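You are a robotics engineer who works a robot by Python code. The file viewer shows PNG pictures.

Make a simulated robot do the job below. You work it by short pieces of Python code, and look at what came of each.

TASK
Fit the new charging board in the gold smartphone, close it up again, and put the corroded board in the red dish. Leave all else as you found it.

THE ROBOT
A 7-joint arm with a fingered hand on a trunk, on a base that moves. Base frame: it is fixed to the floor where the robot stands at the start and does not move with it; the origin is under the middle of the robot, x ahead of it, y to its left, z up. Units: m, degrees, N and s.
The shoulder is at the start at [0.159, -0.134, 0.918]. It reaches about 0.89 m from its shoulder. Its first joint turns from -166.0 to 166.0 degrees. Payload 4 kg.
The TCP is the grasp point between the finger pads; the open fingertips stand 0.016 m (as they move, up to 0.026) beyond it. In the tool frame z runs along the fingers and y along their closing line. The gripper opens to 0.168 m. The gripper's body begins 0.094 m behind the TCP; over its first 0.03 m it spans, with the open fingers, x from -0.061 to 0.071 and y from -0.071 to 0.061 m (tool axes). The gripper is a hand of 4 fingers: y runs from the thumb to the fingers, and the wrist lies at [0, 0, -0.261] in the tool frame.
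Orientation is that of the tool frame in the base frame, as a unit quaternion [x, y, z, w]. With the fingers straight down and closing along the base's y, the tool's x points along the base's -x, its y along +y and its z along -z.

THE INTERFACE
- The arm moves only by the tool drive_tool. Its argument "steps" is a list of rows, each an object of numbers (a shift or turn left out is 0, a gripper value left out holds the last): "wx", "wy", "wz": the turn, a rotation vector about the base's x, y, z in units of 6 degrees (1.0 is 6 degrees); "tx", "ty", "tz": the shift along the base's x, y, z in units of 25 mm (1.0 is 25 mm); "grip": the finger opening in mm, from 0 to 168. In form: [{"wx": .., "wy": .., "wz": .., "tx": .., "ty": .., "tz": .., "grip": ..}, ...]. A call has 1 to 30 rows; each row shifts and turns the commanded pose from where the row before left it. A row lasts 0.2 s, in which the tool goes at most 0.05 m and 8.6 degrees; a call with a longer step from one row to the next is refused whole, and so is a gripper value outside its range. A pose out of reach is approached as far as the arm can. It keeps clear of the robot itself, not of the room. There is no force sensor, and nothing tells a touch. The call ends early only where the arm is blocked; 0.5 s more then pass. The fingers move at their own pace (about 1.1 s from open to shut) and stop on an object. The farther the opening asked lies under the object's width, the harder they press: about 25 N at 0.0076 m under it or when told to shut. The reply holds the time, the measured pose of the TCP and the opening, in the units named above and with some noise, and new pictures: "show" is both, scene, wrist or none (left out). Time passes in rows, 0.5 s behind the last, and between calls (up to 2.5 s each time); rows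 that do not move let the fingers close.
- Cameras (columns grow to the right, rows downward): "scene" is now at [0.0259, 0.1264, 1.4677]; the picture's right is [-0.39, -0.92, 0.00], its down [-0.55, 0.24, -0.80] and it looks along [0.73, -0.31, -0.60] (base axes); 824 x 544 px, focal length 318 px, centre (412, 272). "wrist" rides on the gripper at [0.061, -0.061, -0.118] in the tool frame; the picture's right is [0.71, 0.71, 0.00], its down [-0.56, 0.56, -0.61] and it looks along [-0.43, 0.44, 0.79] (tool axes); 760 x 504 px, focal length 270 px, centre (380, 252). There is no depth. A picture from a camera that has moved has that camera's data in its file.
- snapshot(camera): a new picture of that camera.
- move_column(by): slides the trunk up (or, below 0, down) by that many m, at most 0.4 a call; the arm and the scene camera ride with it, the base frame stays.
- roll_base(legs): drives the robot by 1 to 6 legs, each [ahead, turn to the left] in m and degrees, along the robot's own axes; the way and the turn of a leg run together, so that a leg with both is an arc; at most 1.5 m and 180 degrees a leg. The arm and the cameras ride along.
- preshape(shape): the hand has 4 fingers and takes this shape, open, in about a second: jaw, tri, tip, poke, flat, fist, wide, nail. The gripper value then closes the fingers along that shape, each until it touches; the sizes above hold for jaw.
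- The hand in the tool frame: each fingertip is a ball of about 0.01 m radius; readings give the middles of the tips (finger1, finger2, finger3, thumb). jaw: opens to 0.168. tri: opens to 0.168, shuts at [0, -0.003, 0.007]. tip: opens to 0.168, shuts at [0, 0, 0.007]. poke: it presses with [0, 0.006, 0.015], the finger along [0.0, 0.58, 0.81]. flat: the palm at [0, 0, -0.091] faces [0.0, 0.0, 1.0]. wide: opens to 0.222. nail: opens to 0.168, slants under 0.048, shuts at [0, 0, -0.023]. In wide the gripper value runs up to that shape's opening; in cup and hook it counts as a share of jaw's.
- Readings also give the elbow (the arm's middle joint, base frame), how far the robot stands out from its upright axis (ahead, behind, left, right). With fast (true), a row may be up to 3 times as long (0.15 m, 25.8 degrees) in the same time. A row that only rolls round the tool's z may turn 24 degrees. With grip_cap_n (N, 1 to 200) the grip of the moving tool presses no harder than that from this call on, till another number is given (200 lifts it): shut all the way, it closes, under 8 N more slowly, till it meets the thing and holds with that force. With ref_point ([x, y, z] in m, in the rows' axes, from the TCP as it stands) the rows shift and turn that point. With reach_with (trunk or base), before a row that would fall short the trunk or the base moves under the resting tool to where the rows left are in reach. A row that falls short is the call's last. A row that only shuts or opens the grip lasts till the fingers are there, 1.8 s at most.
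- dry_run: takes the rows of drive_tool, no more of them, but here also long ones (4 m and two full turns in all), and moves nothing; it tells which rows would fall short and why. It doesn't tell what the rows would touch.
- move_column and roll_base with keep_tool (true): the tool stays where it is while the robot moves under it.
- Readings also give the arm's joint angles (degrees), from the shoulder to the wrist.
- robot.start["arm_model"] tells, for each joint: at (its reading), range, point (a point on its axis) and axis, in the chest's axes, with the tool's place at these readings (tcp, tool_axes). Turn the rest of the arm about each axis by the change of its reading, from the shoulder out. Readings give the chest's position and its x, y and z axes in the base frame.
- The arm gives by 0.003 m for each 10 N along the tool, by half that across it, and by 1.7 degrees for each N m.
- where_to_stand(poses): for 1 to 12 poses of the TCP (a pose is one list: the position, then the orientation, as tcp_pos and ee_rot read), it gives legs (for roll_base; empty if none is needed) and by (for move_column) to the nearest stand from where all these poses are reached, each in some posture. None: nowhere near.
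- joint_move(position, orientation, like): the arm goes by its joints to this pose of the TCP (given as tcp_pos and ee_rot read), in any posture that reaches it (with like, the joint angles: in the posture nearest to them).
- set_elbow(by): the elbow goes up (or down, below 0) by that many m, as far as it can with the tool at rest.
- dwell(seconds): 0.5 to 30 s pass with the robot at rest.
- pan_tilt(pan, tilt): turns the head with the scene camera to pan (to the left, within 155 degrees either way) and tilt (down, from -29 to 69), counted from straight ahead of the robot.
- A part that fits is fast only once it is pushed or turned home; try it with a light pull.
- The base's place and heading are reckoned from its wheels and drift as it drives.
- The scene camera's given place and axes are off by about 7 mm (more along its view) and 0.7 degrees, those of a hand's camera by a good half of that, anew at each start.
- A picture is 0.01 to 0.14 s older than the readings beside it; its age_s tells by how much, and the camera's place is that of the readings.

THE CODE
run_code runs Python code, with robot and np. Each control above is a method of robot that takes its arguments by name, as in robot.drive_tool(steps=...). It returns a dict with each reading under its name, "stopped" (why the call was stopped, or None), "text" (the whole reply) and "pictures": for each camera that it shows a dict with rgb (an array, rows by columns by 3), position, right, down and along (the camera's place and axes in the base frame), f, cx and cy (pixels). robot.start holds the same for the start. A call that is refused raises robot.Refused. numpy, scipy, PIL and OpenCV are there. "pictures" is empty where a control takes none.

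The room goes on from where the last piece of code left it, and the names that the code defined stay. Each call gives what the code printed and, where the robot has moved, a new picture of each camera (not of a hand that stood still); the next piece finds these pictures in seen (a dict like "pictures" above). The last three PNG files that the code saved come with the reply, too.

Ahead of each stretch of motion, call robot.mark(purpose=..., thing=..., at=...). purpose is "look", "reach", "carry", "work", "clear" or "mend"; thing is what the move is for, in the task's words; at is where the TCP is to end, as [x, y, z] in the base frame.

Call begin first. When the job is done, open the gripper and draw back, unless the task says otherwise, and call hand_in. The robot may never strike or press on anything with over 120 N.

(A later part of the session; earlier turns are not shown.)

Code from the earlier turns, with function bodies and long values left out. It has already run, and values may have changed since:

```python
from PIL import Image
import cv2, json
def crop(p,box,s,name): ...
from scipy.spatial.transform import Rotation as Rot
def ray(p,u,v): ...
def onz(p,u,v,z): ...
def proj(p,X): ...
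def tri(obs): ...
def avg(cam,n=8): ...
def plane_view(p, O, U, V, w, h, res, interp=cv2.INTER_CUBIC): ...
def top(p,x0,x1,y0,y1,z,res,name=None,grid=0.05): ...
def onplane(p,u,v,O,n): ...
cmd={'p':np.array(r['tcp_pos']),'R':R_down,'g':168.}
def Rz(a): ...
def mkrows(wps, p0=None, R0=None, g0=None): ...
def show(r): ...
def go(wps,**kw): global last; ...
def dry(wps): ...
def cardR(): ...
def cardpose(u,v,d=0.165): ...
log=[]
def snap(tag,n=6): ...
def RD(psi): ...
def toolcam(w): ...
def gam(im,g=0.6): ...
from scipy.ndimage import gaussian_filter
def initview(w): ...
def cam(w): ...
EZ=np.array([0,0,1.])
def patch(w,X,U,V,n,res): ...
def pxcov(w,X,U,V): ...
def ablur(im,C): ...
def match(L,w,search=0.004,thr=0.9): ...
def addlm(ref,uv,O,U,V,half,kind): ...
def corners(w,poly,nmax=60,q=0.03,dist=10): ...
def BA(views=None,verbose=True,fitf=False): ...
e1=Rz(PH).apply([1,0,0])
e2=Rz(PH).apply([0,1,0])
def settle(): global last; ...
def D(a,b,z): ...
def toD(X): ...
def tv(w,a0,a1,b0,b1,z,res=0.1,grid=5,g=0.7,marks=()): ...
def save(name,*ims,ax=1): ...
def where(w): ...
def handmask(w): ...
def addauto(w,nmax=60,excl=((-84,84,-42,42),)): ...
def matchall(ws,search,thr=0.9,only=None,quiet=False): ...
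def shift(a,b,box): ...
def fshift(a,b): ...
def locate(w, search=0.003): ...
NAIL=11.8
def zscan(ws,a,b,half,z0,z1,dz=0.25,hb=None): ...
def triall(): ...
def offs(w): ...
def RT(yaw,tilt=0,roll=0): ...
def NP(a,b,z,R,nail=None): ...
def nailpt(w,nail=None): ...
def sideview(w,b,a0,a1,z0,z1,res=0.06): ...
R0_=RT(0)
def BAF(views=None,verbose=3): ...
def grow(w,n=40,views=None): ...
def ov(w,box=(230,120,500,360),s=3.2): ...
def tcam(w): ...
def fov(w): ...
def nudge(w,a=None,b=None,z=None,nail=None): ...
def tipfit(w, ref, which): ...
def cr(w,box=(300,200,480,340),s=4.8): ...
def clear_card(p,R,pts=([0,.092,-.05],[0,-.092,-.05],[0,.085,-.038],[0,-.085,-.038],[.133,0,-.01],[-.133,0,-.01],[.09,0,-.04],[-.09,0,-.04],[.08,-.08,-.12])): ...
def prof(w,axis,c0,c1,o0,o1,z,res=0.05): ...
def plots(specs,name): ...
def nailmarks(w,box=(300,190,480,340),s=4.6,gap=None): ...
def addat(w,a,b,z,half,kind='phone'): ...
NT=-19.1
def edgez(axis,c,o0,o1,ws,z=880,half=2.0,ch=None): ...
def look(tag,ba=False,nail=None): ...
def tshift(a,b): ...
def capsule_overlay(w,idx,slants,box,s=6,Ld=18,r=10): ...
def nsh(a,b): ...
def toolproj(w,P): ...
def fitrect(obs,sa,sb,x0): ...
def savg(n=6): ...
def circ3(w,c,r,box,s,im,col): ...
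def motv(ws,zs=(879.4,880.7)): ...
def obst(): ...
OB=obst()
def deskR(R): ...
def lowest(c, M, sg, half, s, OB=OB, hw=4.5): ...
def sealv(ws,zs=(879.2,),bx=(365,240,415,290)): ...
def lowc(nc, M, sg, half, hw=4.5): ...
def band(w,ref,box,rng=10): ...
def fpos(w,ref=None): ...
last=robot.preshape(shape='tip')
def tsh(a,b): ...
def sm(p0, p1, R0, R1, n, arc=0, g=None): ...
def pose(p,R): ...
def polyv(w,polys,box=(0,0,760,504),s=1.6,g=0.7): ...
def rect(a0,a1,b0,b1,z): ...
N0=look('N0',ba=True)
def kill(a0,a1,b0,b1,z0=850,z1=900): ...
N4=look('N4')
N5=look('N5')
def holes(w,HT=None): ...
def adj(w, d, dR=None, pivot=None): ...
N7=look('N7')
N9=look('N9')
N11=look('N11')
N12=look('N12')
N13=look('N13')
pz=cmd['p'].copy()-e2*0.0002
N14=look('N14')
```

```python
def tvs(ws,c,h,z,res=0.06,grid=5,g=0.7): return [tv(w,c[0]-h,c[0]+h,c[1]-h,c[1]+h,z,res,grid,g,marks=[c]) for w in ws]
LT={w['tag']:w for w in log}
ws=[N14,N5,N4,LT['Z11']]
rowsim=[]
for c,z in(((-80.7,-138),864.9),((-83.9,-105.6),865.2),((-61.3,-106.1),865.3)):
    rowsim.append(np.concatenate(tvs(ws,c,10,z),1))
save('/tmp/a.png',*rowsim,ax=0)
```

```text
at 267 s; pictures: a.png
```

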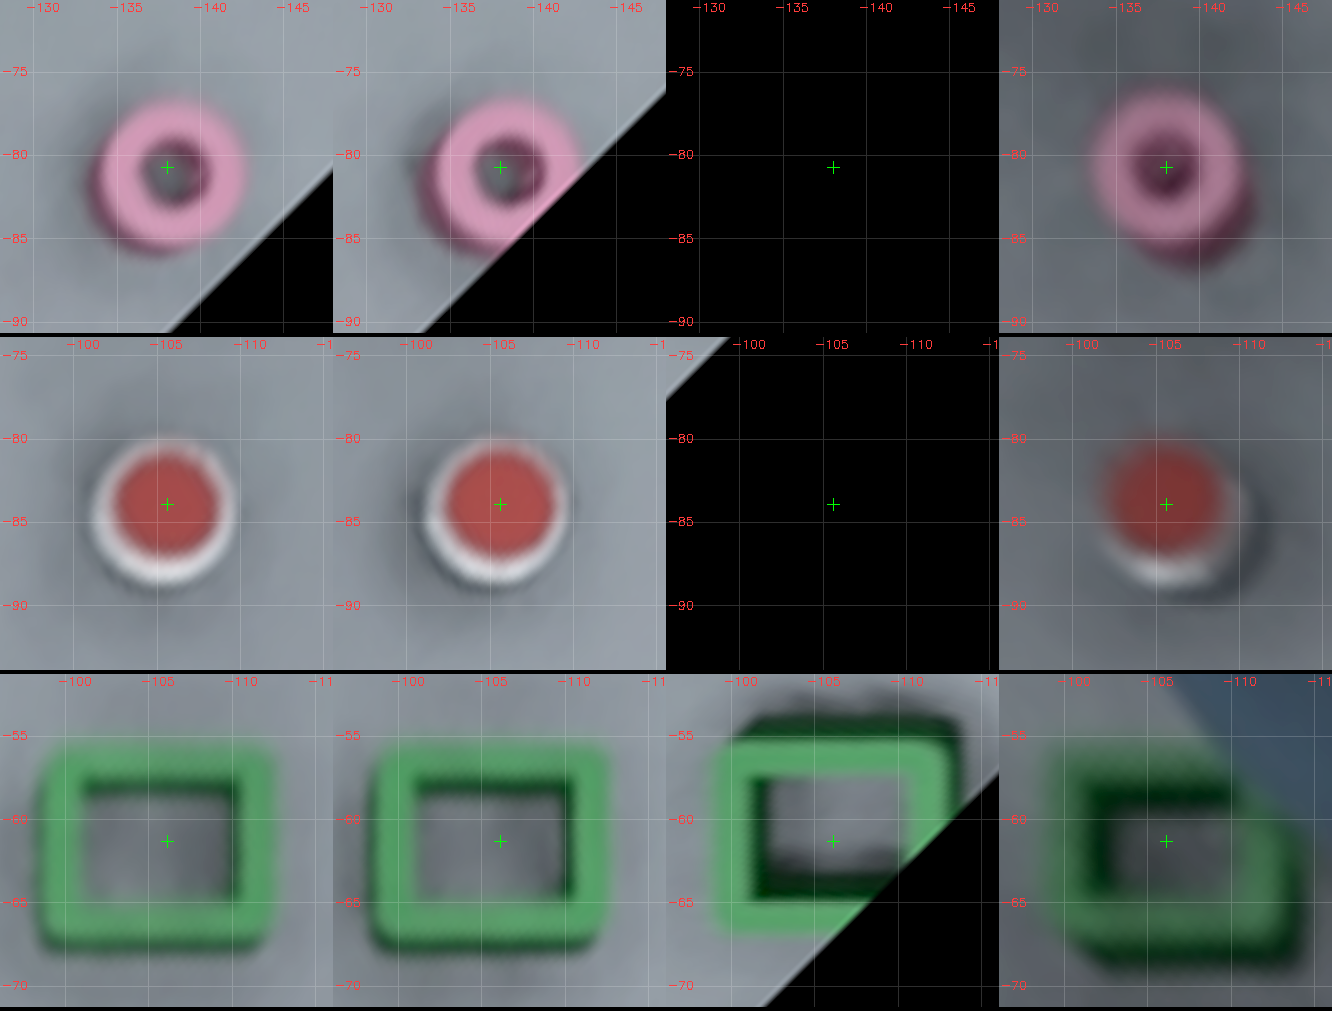

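```python
print(OB.shape,np.unique(OB[:,2],return_counts=True))
for z in np.unique(OB[:,2]):
    m=OB[:,2]==z; print(z,OB[m,:2].min(0),OB[m,:2].max(0))
def low2(c,R,half,s,OBx=None): 
    M=deskR(R); return [round(lowest(c,M,sg,half,s,OB if OBx is None else OBx),2) for sg in(-1,1)]
for yaw in(0,12,24,35):
    for tilt in(12,):
        for s in(0,1.5,2.9):
            print('seal',yaw,tilt,s,low2((-72.6,-18.3),RT(yaw,tilt),4.4,s),low2((-72.6,-18.3),RT(yaw,tilt),6.4,s))
print(NAIL,[ (t,np.round(nailpt(LT[t]),2)) for t in('Z6','Z7','M19','M20','Y2','Y3')])
```

```text
(5378, 3) (array([875.4, 878. , 878.5, 878.7, 879.8, 881.4]), array([3550,  142,  266,  142, 1242,   36]))
875.4 [-90. -36.] [-41.  34.]
878.0 [-54. -36.] [-54.   34.5]
878.5 [-75.8  -5. ] [-69.3   4. ]
878.7 [-51. -36.] [-51.   34.5]
879.8 [-81.6 -39. ] [-30.4  37.6]
881.4 [-74.5595 -32.8898] [-58.7     20.4898]
seal 0 12 0 [np.float64(879.94), np.float64(877.98)] [np.float64(880.36), np.float64(877.98)]
seal 0 12 1.5 [np.float64(879.7), np.float64(876.86)] [np.float64(880.09), np.float64(877.1)]
seal 0 12 2.9 [np.float64(879.32), np.float64(876.27)] [np.float64(879.73), np.float64(876.81)]
seal 12 12 0 [np.float64(880.06), np.float64(879.49)] [np.float64(880.39), np.float64(880.03)]
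seal 12 12 1.5 [np.float64(879.5), np.float64(877.89)] [np.float64(879.87), np.float64(878.03)]
seal 12 12 2.9 [np.float64(878.76), np.float64(876.97)] [np.float64(879.2), np.float64(877.19)]
seal 24 12 0 [np.float64(879.71), np.float64(880.56)] [np.float64(879.94), np.float64(880.74)]
seal 24 12 1.5 [np.float64(878.75), np.float64(878.83)] [np.float64(879.01), np.float64(879.71)]
seal 24 12 2.9 [np.float64(877.57), np.float64(877.8)] [np.float64(877.87), np.float64(878.18)]
seal 35 12 0 [np.float64(878.88), np.float64(880.74)] [np.float64(878.86), np.float64(880.74)]
seal 35 12 1.5 [np.float64(877.45), np.float64(879.54)] [np.float64(877.42), np.float64(880.42)]
seal 35 12 2.9 [np.float64(875.73), np.float64(878.36)] [np.float64(875.56), np.float64(879.24)]
11.8 [('Z6', array([-70.02, -17.07, 877.16])), ('Z7', array([-70.04, -16.47, 876.82])), ('M19', array([-68.78,  24.59, 876.68])), ('M20', array([-68.93,  24.19, 875.86])), ('Y2', array([-70.48,   0.19, 877.22])), ('Y3', array([-70.66,   0.17, 877.65]))]
at 267 s; pictures: none, as the robot has not moved
```

```python
def bez(P0,P1,P2,R0,R1,n,g=None,rfrac=1.0):
    out=[]; rv=(R1*R0.inv()).as_rotvec()
    for i in range(1,n+1):
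        u=i/n; s=u*u*(3-2*u)*0.5+0.5*u; r=min(1,u/rfrac)
        out.append(dict(p=(1-s)**2*P0+2*s*(1-s)*P1+s*s*P2,R=Rot.from_rotvec(rv*r)*R0,n=1))
    if g is not None: out[0]['g']=g
    return out
def chk(wps):
    rows,_=mkrows(wps); print(len(rows),'max step',round(max(np.linalg.norm([r['tx'],r['ty'],r['tz']])*25 for r in rows),1),round(max(np.linalg.norm([r['wx'],r['wy'],r['wz']])*6 for r in rows),1),robot.dry_run(steps=rows[:30])['text'].split('\n')[0][:160])
RSE=RT(24,12); SEAL=np.array([-81.1,-138.25]); u24=np.array([np.cos(np.radians(24)),np.sin(np.radians(24))])
tn=SEAL+2.9*u24
ph=NP(tn[0],tn[1],874,RSE)-np.array([2.2,0.8,-2])/1e3
robot.mark(purpose='reach',thing='pink mic seal',at=[float(x) for x in NP(tn[0],tn[1],863,RSE)])
last=robot.preshape(shape='nail'); cmd['g']=168
wps=bez(cmd['p'],np.r_[ph[:2],0.935],ph,cmd['R'],RSE,10,g=5.5,rfrac=0.8)
go(wps,grip_cap_n=3)
S0=look('S0',ba=True); print(last['fingertips'])
save('/tmp/a.png',*tvs([S0],SEAL,12,865.4),nailmarks(S0,(320,210,450,330),4))
```

```text
t 270.4 stopped None tcp [0.5299, -0.1714, 0.8628] err mm [ 3.   0.6 -1.7] rot err [0.   0.07 0.08] open 0.0089 tips [0.0007, 0.0135, -0.0234] [0.0, -0.014, -0.0233] q [112.6, -98.4, 66.3, 20.2, -69.7, 79.6, -73.3]
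S0 n 43 70 sd [0.1  0.03 0.17] nail [ -77.7  -137.53  873.82] p-cmd [ 3.    0.57 -2.19] R-cmd [0.11 0.19 0.18]
[[0.1234, 0.0003, -0.0123], [0.0007, 0.0135, -0.0234], [-0.1244, 0.0, -0.0121], [0.0, -0.014, -0.0233]]
at 270 s; pictures: scene, wrist, t.png, a.png
```

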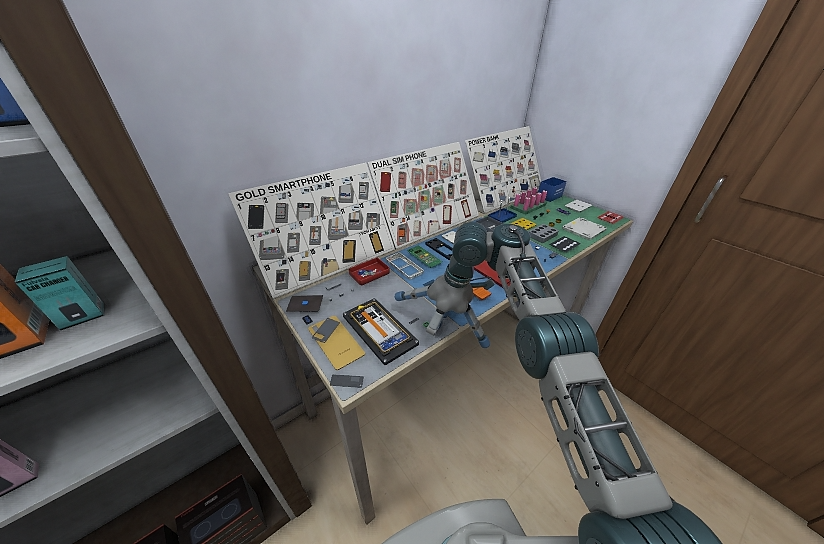

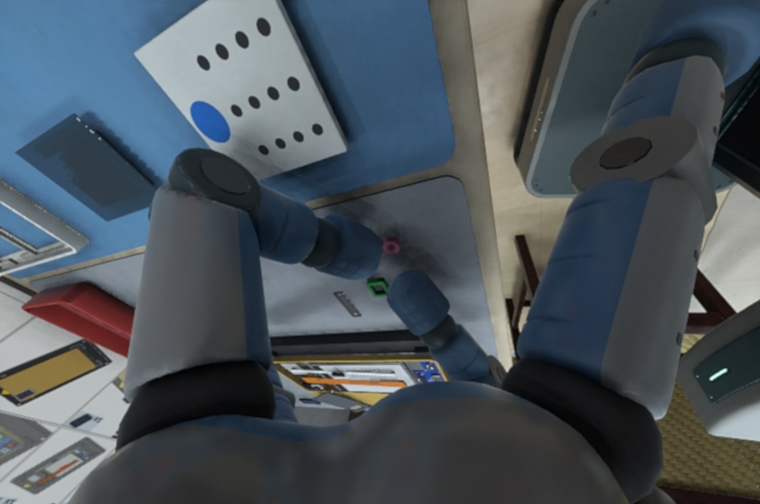

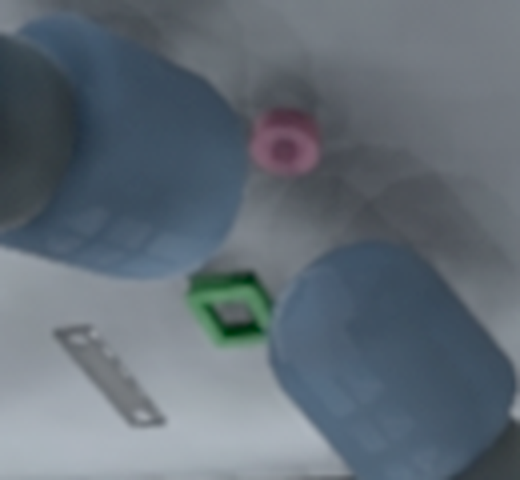

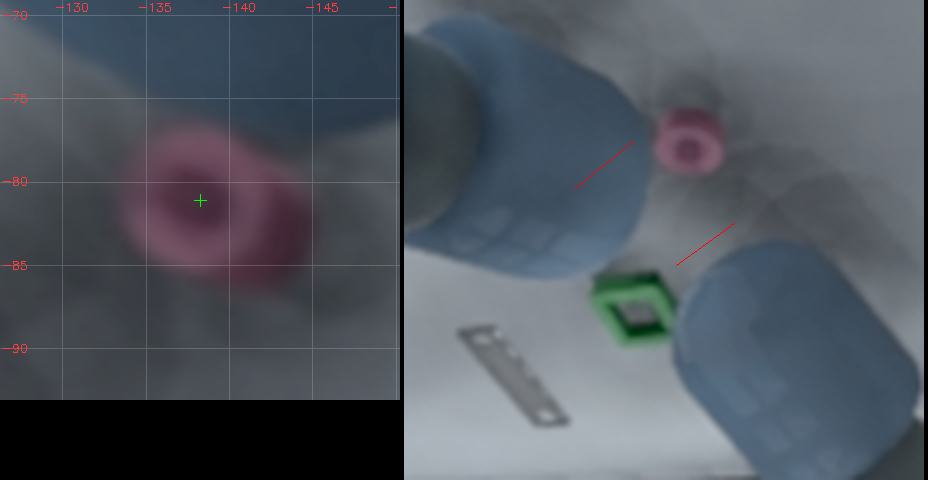

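```python
SEAL=np.array([-81.15,-138.15]); tn=SEAL+2.8*u24
go([dict(p=nudge(S0,tn[0],tn[1],862.6),n=3),dict(n=1)])
S1=look('S1'); print(last['fingertips'],np.round(fpos(S1),2),tn)
save('/tmp/a.png',nailmarks(S1,(350,230,430,310),8,gap=14.3+fpos(S1)[3]-fpos(S1)[0]))
```

```text
t 271.4 stopped None tcp [0.5289, -0.1705, 0.8518] err mm [ 3.   1.2 -1.4] rot err [0.   0.07 0.08] open 0.005 tips [0.0, 0.012, -0.0229] [0.0001, -0.012, -0.0225] q [113.9, -99.6, 68.8, 17.7, -69.6, 79.7, -73.2]
S1 n 41 50 sd [0.1  0.03 0.15] nail [ -77.89 -137.3   863.03] p-cmd [ 3.76  0.47 -1.76] R-cmd [0.09 0.16 0.09]
[[0.1226, 0.0006, -0.0117], [0.0, 0.012, -0.0229], [-0.1234, 0.0004, -0.0118], [0.0001, -0.012, -0.0225]] [-0.59 -1.78  0.87 -1.   -0.86  0.82] [ -78.5921 -137.0111]
at 271 s; pictures: scene, wrist, t.png, a.png
```

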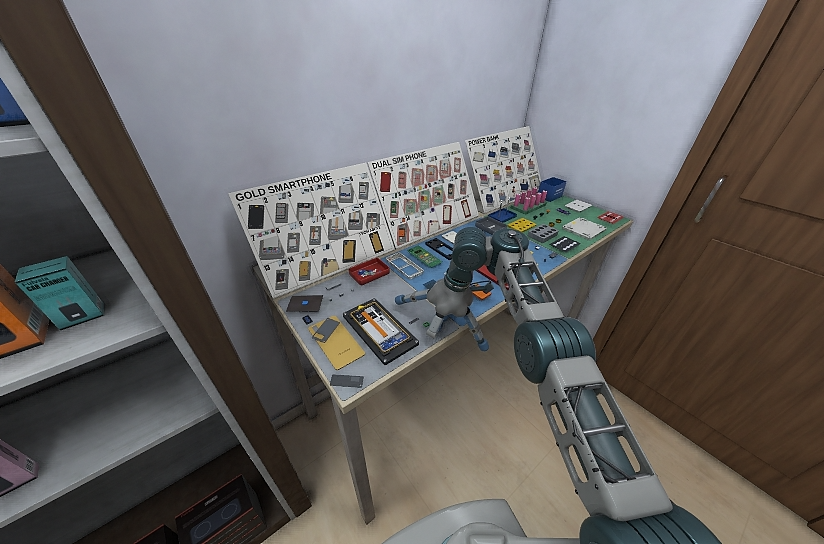

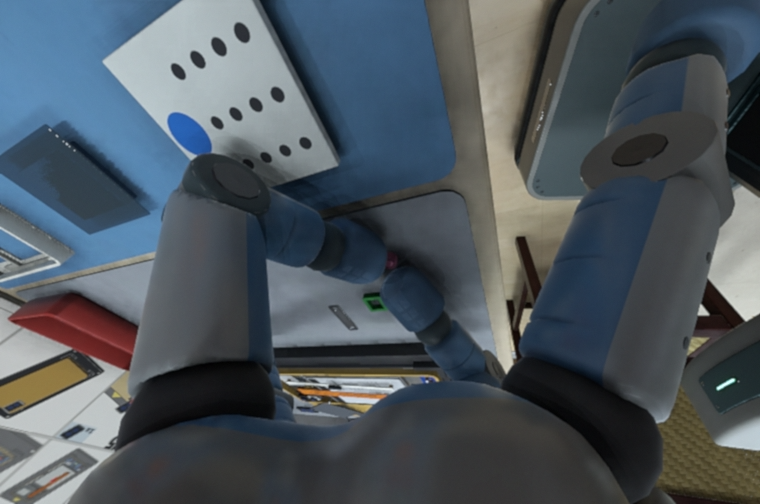

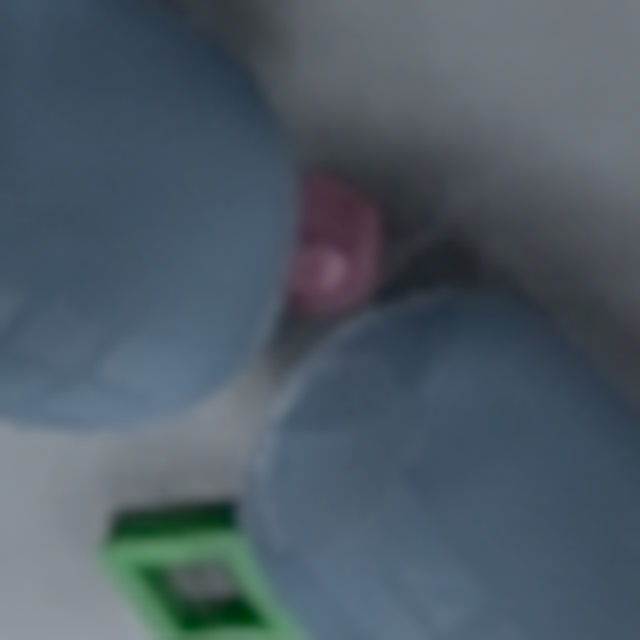

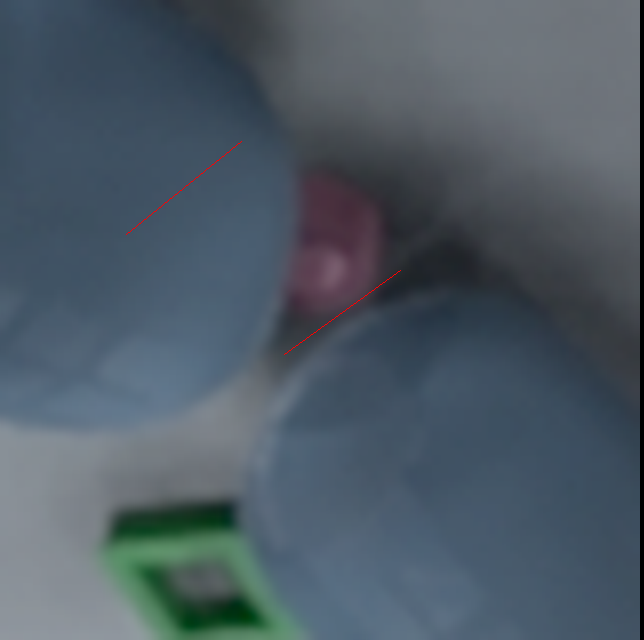

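```python
go([dict(p=nudge(S1,tn[0],tn[1],862.4),n=1),dict(n=1),dict(g=0,n=1),dict(n=3)],grip_cap_n=3)
S2=look('S2'); print(last['fingertips'],np.round(fpos(S2),2))
save('/tmp/a.png',*[cr(w,(360,235,420,295),8) for w in(S1,S2,LT['Z7'])])
```

```text
t 273.2 stopped None tcp [0.5279, -0.1709, 0.8493] err mm [ 2.7  0.7 -3.3] rot err [0.   0.07 0.08] open 0.0008 tips [-0.0009, 0.0103, -0.0238] [0.0, -0.0082, -0.0241] q [114.3, -99.9, 69.0, 17.5, -69.8, 79.7, -73.2]
S2 n 41 49 sd [0.1  0.03 0.15] nail [ -79.58 -137.07  862.06] p-cmd [ 2.82  0.16 -2.1 ] R-cmd [0.1  0.16 0.11]
[[0.1142, 0.0001, -0.0041], [-0.0009, 0.0103, -0.0238], [-0.116, 0.0, -0.0056], [0.0, -0.0082, -0.0241]] [ 2.   -2.38  0.86 -3.29 -0.67  0.82]
at 273 s; pictures: scene, wrist, t.png, a.png
```

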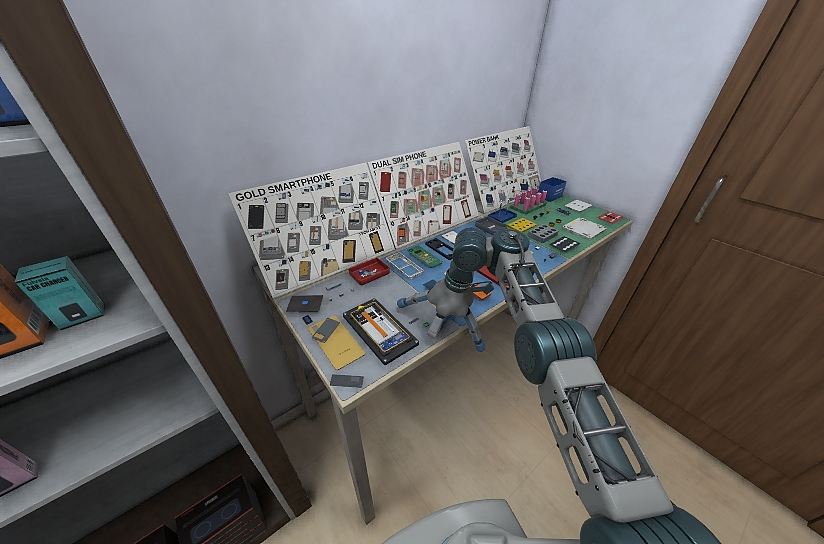

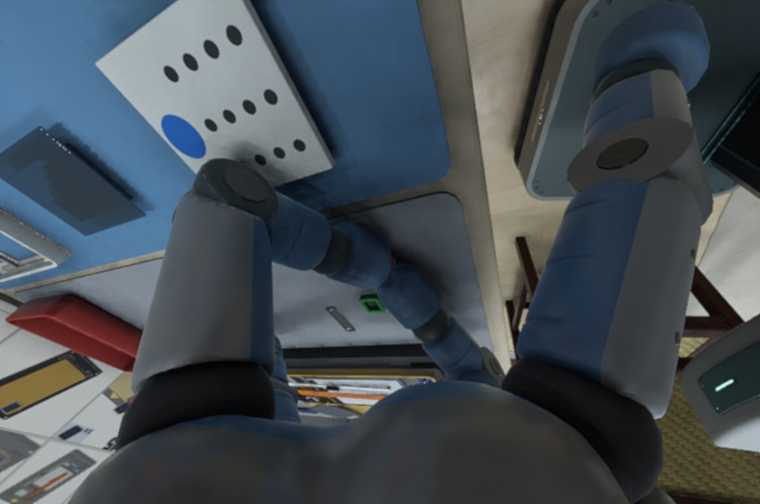

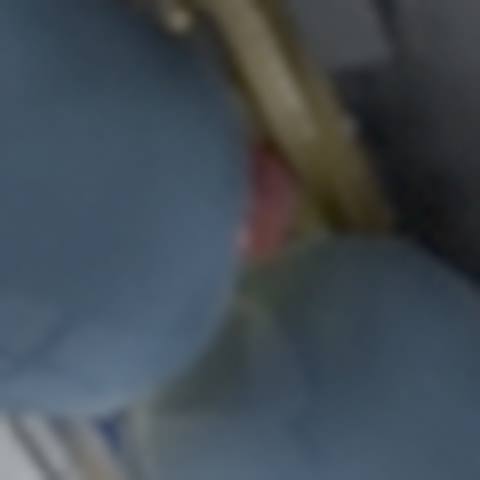

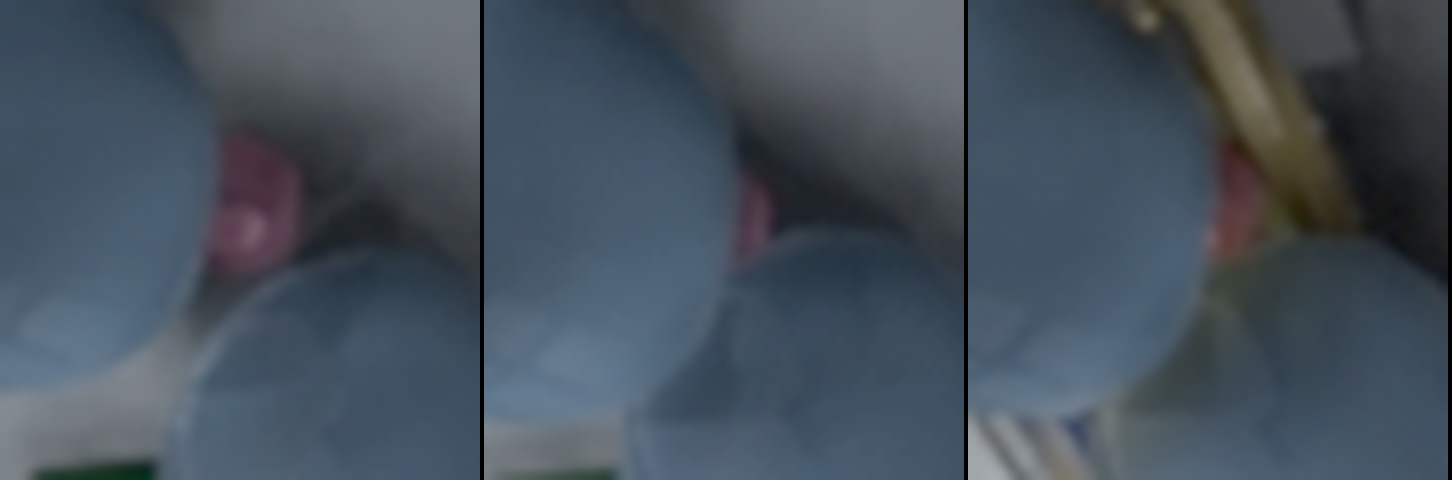

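```python
ST=S2['R'].inv().apply(D(SEAL[0],SEAL[1],861.2)-S2['p'])  # seal bottom centre in tool frame
print(np.round(ST*1e3,2))
MIC=np.array([-72.7,-18.35])
robot.mark(purpose='carry',thing='pink mic seal',at=[float(x) for x in D(MIC[0],MIC[1],875.4)-RSE.apply(ST)])
go([dict(p=cmd['p']+EZ*0.004,n=2),dict(p=cmd['p']+EZ*0.012,n=2)])
S3=look('S3'); print(last['fingertips'],np.round(fpos(S3),2))
save('/tmp/a.png',*[cr(w,(370,240,410,285),12) for w in(S2,S3,LT['Z9'])])
```

```text
[  2.01  -0.35 -11.35]
t 274.5 stopped None tcp [0.5273, -0.1693, 0.8622] err mm [ 2.1  2.3 -2.4] rot err [0.   0.07 0.08] open 0.0006 tips [-0.0009, 0.0103, -0.0238] [0.0, -0.0082, -0.0241] q [113.0, -98.8, 66.3, 20.1, -70.0, 79.7, -72.8]
S3 n 49 62 sd [0.1  0.03 0.17] nail [ -78.93 -136.27  874.32] p-cmd [ 3.25  1.09 -1.84] R-cmd [0.08 0.12 0.12]
[[0.1122, 0.0004, -0.0036], [-0.0009, 0.0103, -0.0238], [-0.111, 0.0007, -0.0023], [0.0, -0.0082, -0.0241]] [ 2.2  -1.86  0.88 -3.15 -0.16  0.76]
at 275 s; pictures: scene, wrist, t.png, a.png
```

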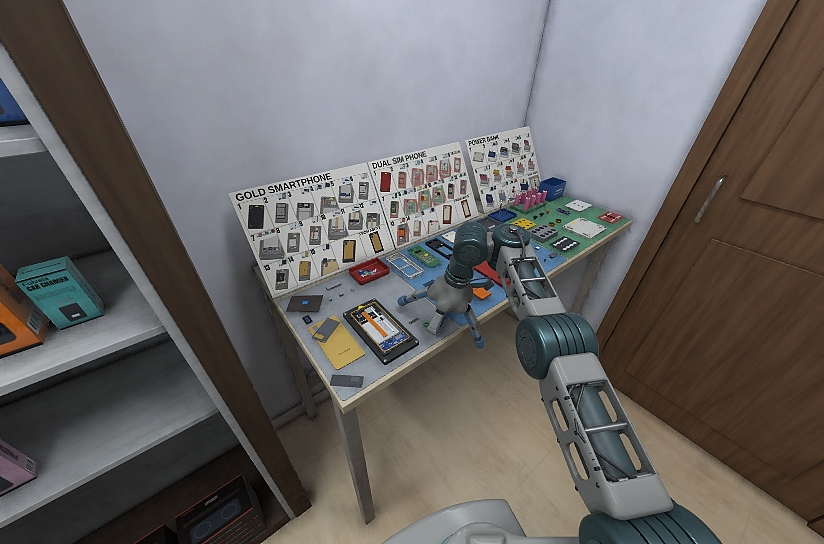

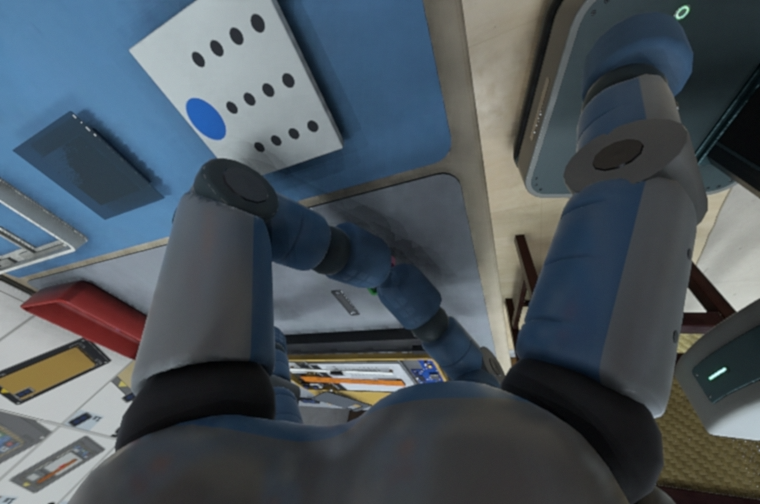

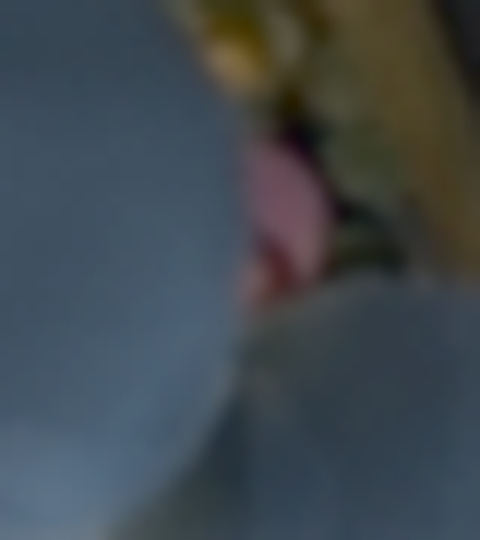

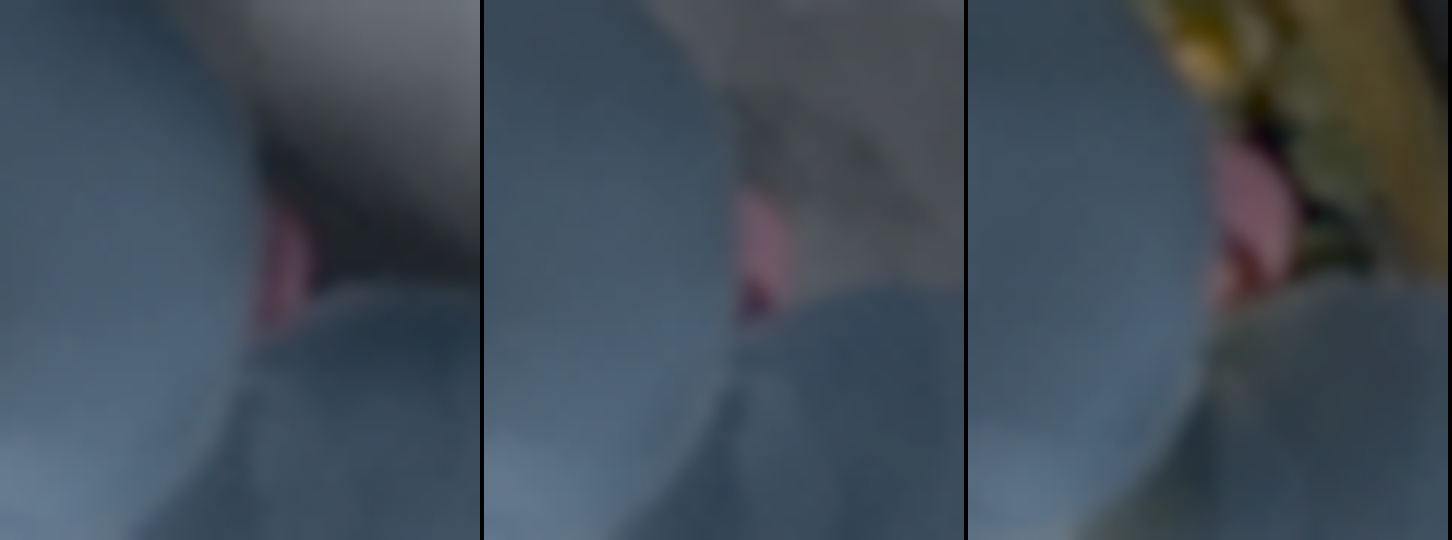

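```python
def circT(w,C,ax,r,n=48):
    ax=np.array(ax)/np.linalg.norm(ax); u=np.cross(ax,[0,1,0]); u/=np.linalg.norm(u); v=np.cross(ax,u)
    return [w['p']+w['R'].apply(np.array(C)+r/1e3*(np.cos(t)*u+np.sin(t)*v)) for t in np.linspace(0,2*np.pi,n)]
def polyv(w,polys,box=(0,0,760,504),s=1.6,g=0.7,auto=False):
    src=gam(w['rgb'],g)
    if auto:
        sub=src[box[1]:box[3],box[0]:box[2]]; lo,hi=np.percentile(sub,[0.5,99.7]); src=np.clip((src.astype(float)-lo)*255/(hi-lo),0,255).astype(np.uint8)
    im=np.array(Image.fromarray(src).crop(box).resize((int((box[2]-box[0])*s),int((box[3]-box[1])*s)),Image.BICUBIC)).copy(); c=cam(w) if 'R' in w else w
    for P,col in polys:
        uv=(((proj(c,P)-np.array(box[:2]))*s-0.5)*16).astype(np.int32); cv2.polylines(im,[uv],True,col,1,cv2.LINE_AA,4)
    if 'tag' in w: cv2.putText(im,w['tag'],(5,18),0,0.6,(255,255,255),2)
    return im
def sealpoly(w,C,ax): return [(circT(w,C,ax,4.4),(255,255,0)),(circT(w,C+ax*0.0042,ax,4.4),(0,255,0)),(circT(w,C+ax*0.0042,ax,2.2),(0,255,0))]
def wt(w,a,b,z): return w['R'].inv().apply(D(a,b,z)-w['p'])
def upT(w): return w['R'].inv().apply(EZ)
ST3=ST+np.array([0,0.17,0.5])/1e3
bx=(375,243,405,278)
save('/tmp/a.png',polyv(S1,sealpoly(S1,wt(S1,*SEAL,861.2),upT(S1)),bx,14,auto=True),polyv(S2,sealpoly(S2,ST,upT(S2)),bx,14,auto=True),polyv(S3,sealpoly(S3,ST3,upT(S2)),bx,14,auto=True))
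save('/tmp/b.png',*[polyv(w,[],bx,14,auto=True) for w in(S1,S2,S3)])
```

```text
at 275 s; pictures: a.png, b.png
```

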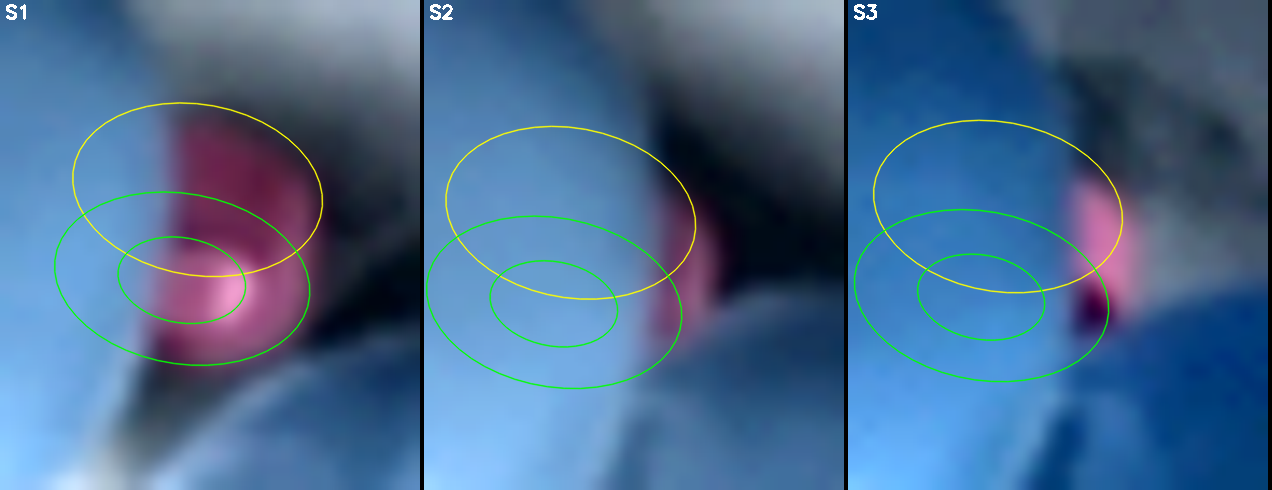

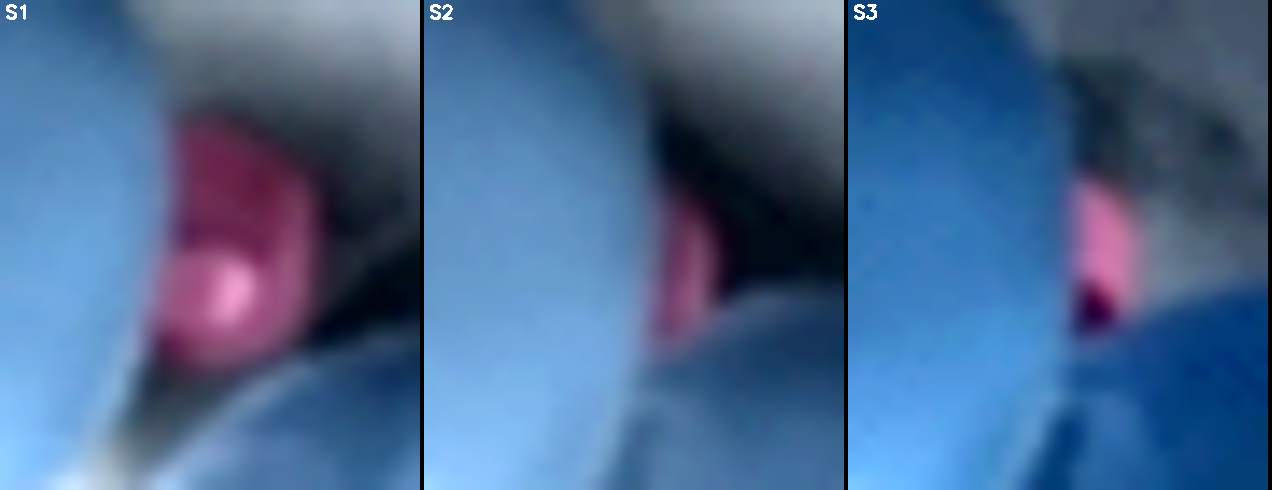

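```python
for t,c in(('Z10',(-81.15,-138.15)),('M23',(-84,-105.6)),('Y12',(-61.2,-105.6))):
    print(t,np.round(wt(LT[t],*c,861.2)*1e3,2),np.round(fpos(LT[t]),2))
ims=[]
for C in((1.9,0.85,-11.0),(2.0,0.85,-11.8),(1.4,1.0,-11.0)):
    ims.append(polyv(S3,sealpoly(S3,np.array(C)/1e3,upT(S2)),bx,14,auto=True))
save('/tmp/a.png',*ims)
Z10=LT['Z10']; Z9=LT['Z9']
save('/tmp/b.png',*[polyv(w,sealpoly(w,wt(Z10,-81.15,-138.15,861.2),upT(Z10)),bx,14,auto=True) for w in(Z9,Z10)],polyv(S2,sealpoly(S2,np.array([2,0.8,-11.35])/1e3,upT(S2)),bx,14,auto=True))
```

```text
Z10 [  3.17  -0.34 -10.41] [ 2.3   0.03  0.93 -3.69 -0.62  0.94]
M23 [  1.02   0.43 -10.65] [ 2.66  0.02  0.96 -4.38 -1.35  0.81]
Y12 [  1.18   0.81 -10.98] [-0.14 -0.43  0.97 -0.76 -0.98  0.88]
at 275 s; pictures: a.png, b.png
```

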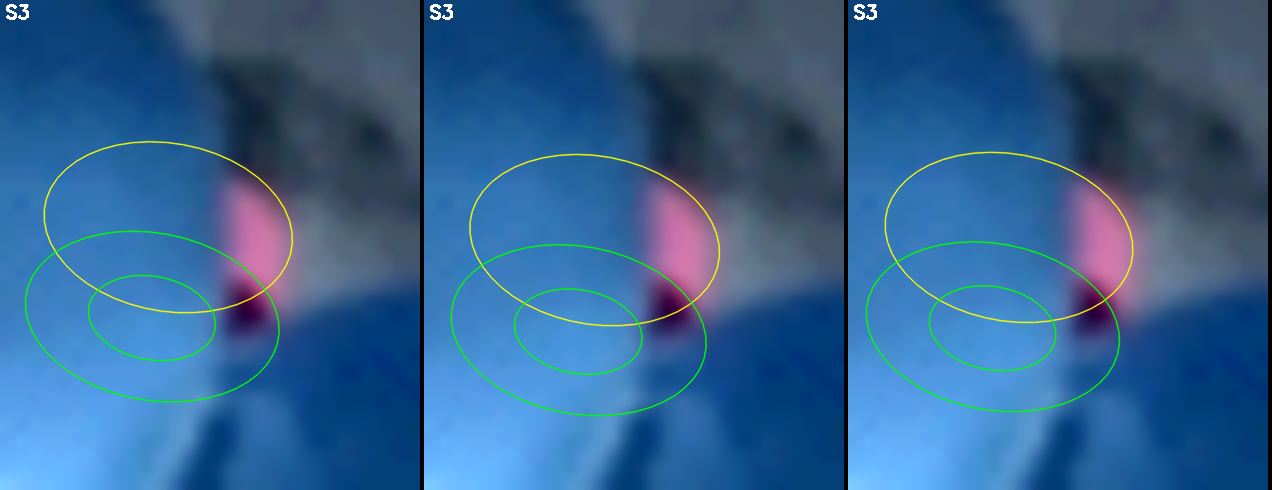

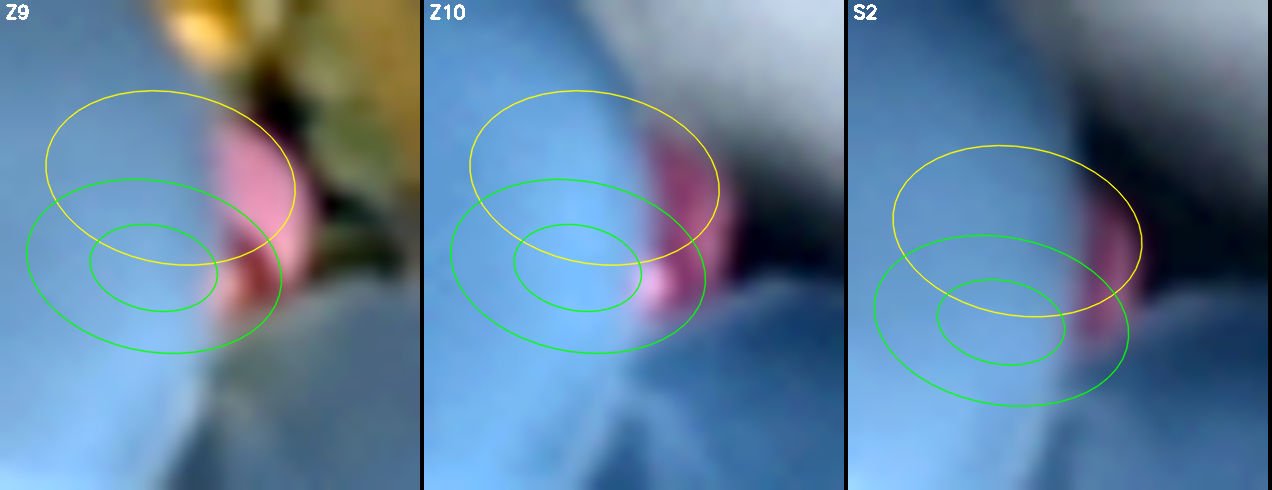

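```python
def vis(w,P):
    uv=proj(cam(w),[P])[0]; return 20<uv[0]<740 and 15<uv[1]<490
names=['N0','Y6','Y13','Z11','M24','G10','G12','O4','O1','Y7','M5']
ims=[]
for t in names:
    w=LT[t]; c=toD(cam(w)['position']); print(t,np.round(c),vis(w,D(85,-127,863)))
for z in(863.9,865.2):
    ims.append(np.concatenate([tv(LT[t],78,93,-133,-101,z,0.07,5,marks=[(85,-127.3),(85.35,-109.35)]) for t in('N0','G12','Y7','O4')],0))
save('/tmp/a.png',*ims)
def rectg(w,a0,a1,b0,b1,z,res=0.1):
    g=cv2.cvtColor(plane_view(cam(w),D(a1,b1,z),-e2,-e1,(b1-b0)/1e3+1e-9,(a1-a0)/1e3+1e-9,res/1e3),cv2.COLOR_RGB2GRAY).astype(np.float32)
    g=np.log(g+5); return (gaussian_filter(g,0.3/res)-gaussian_filter(g,2/res)).astype(np.float32)
def rshift(w1,box1,z1,w2,off,z2,res=0.1,m=2.5):
    a0,a1,b0,b1=box1
    T_=rectg(w1,a0-3,a1+3,b0-3,b1+3,z1,res); k=int(3/res); T_=T_[k:-k,k:-k]
    I_=rectg(w2,a0+off[0]-m-3,a1+off[0]+m+3,b0+off[1]-m-3,b1+off[1]+m+3,z2,res)[k:-k,k:-k]
    S=cv2.matchTemplate(I_,T_,cv2.TM_CCOEFF_NORMED); _,mx,_,l=cv2.minMaxLoc(S)
    return np.round([off[0]+m-l[1]*res,off[1]+m-l[0]*res],2),round(mx,2)
for box in((82,96,-103,-90),(84,90,-88,-82),(82,94,-140,-132)):
    print(rshift(N0,box,862.4,N14,(-157.7,108.9),875.4))
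```

```text
N0 [  30. -179. 1028.] True
Y6 [-145. -168.  948.] True
Y13 [-141. -168.  978.] True
Z11 [-156. -186.  982.] True
M24 [-158. -160.  978.] True
G10 [ -89. -153.  996.] True
G12 [ -89. -152. 1028.] True
O4 [-132.  -67. 1029.] True
O1 [-132.  -68. 1008.] True
Y7 [-143. -107.  993.] True
M5 [-159. -180.  939.] True
(array([-157.7,  109. ]), 0.96)
(array([-157.6,  108.9]), 0.99)
(array([-157.8,  108.8]), 0.61)
at 275 s; pictures: a.png
```

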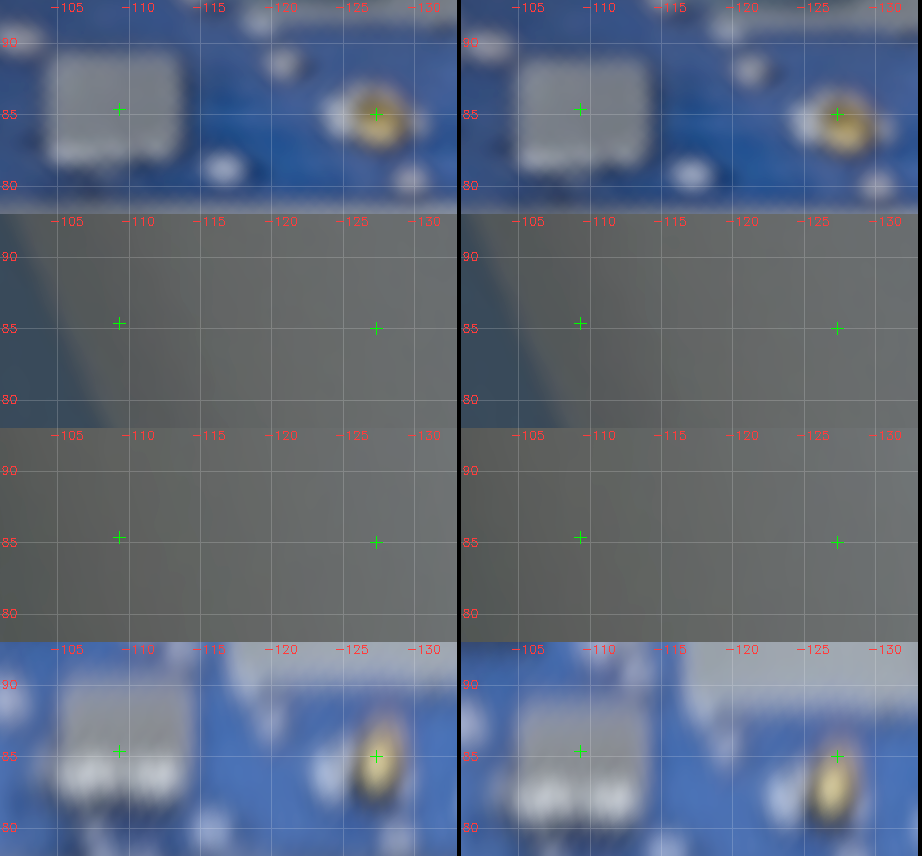

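```python
MIC=np.array([-72.85,-18.45]); STf=np.array([1.9,0.8,-11.5])/1e3
def inhand(w,C): return toD(w['p']+w['R'].apply(C))
ph=D(MIC[0],MIC[1],882)-RSE.apply(STf)-np.array([2.6,0.6,-1.6])/1e3
wps=sm(cmd['p'],ph,cmd['R'],RSE,8,0.018)
go(wps)
S4=look('S4'); print(np.round(inhand(S4,STf),2),np.round(fpos(S4),2))
def cyl(c,r,z0,z1,col): return [([D(c[0]+r*np.cos(t),c[1]+r*np.sin(t),z) for t in np.linspace(0,2*np.pi,30)],col) for z in(z0,z1)]
bx=(370,232,410,280)
save('/tmp/a.png',polyv(S4,sealpoly(S4,STf,upT(S2))+cyl(MIC,1.75,875.4,878.4,(255,0,0)),bx,14,auto=True),polyv(S4,[],bx,14,auto=True))
```

```text
t 276.6 stopped None tcp [0.5052, -0.0525, 0.8706] err mm [ 1.6  2.7 -2.1] rot err [0.   0.07 0.08] open 0.0002 tips [-0.0009, 0.0103, -0.0238] [-0.0003, -0.0093, -0.0225] q [122.9, -120.8, 68.9, 15.3, -68.3, 81.5, -62.3]
S4 n 73 74 sd [0.11 0.13 0.2 ] nail [-71.45 -18.39 881.86] p-cmd [ 2.    0.52 -2.43] R-cmd [-0.02  0.14  0.08]
[-73.42 -18.39 881.18] [ 2.46 -1.14  0.9  -3.6  -0.75  0.81]
at 277 s; pictures: scene, wrist, a.png
```

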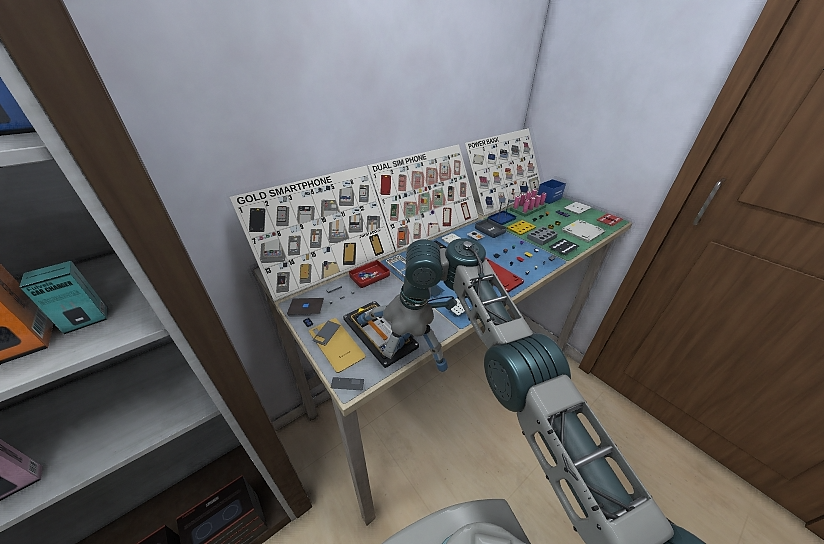

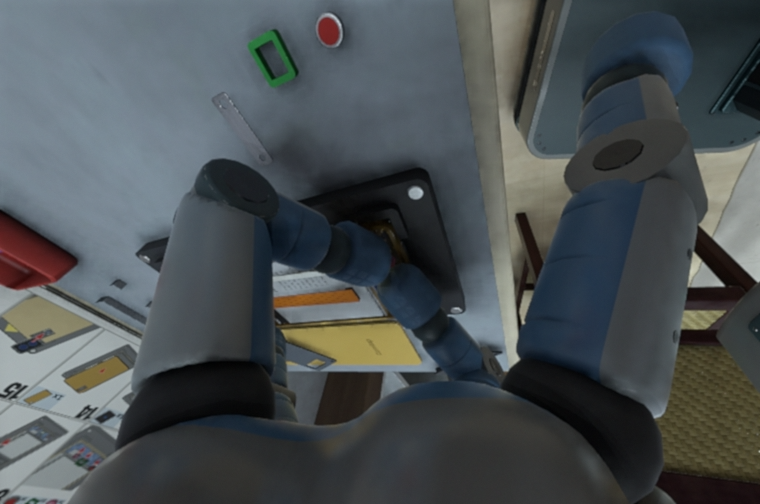

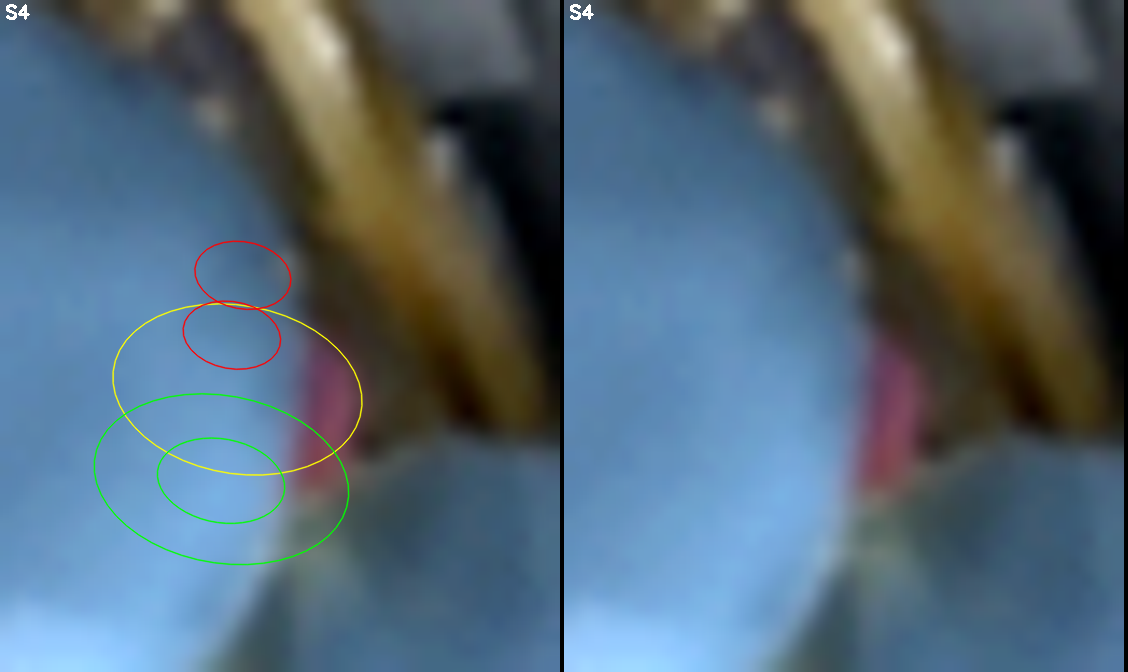

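```python
def aim(w,C,tgt,extra=(0,0,0)):
    d=np.array(tgt)-inhand(w,C)+np.array(extra); return cmd['p']+(d[0]*e1+d[1]*e2+d[2]*EZ)/1e3
go([dict(p=aim(S4,STf,(MIC[0],MIC[1],878.9)),n=2)])
S5=look('S5'); print(np.round(inhand(S5,STf),2),np.round(fpos(S5),2))
```

```text
t 277.2 stopped None tcp [0.5079, -0.0533, 0.8691] err mm [ 3.8  1.8 -1.4] rot err [0.   0.07 0.08] open 0.0002 tips [-0.0009, 0.0103, -0.0238] [-0.0003, -0.0093, -0.0225] q [122.6, -120.5, 69.3, 15.0, -68.1, 81.4, -62.5]
S5 n 74 77 sd [0.1  0.19 0.25] nail [-70.01 -18.41 879.67] p-cmd [ 2.83  0.8  -2.34] R-cmd [0.09 0.16 0.11]
[-71.97 -18.41 878.99] [ 2.45 -1.27  0.89 -3.56 -0.75  0.82]
at 277 s; pictures: scene, wrist
```

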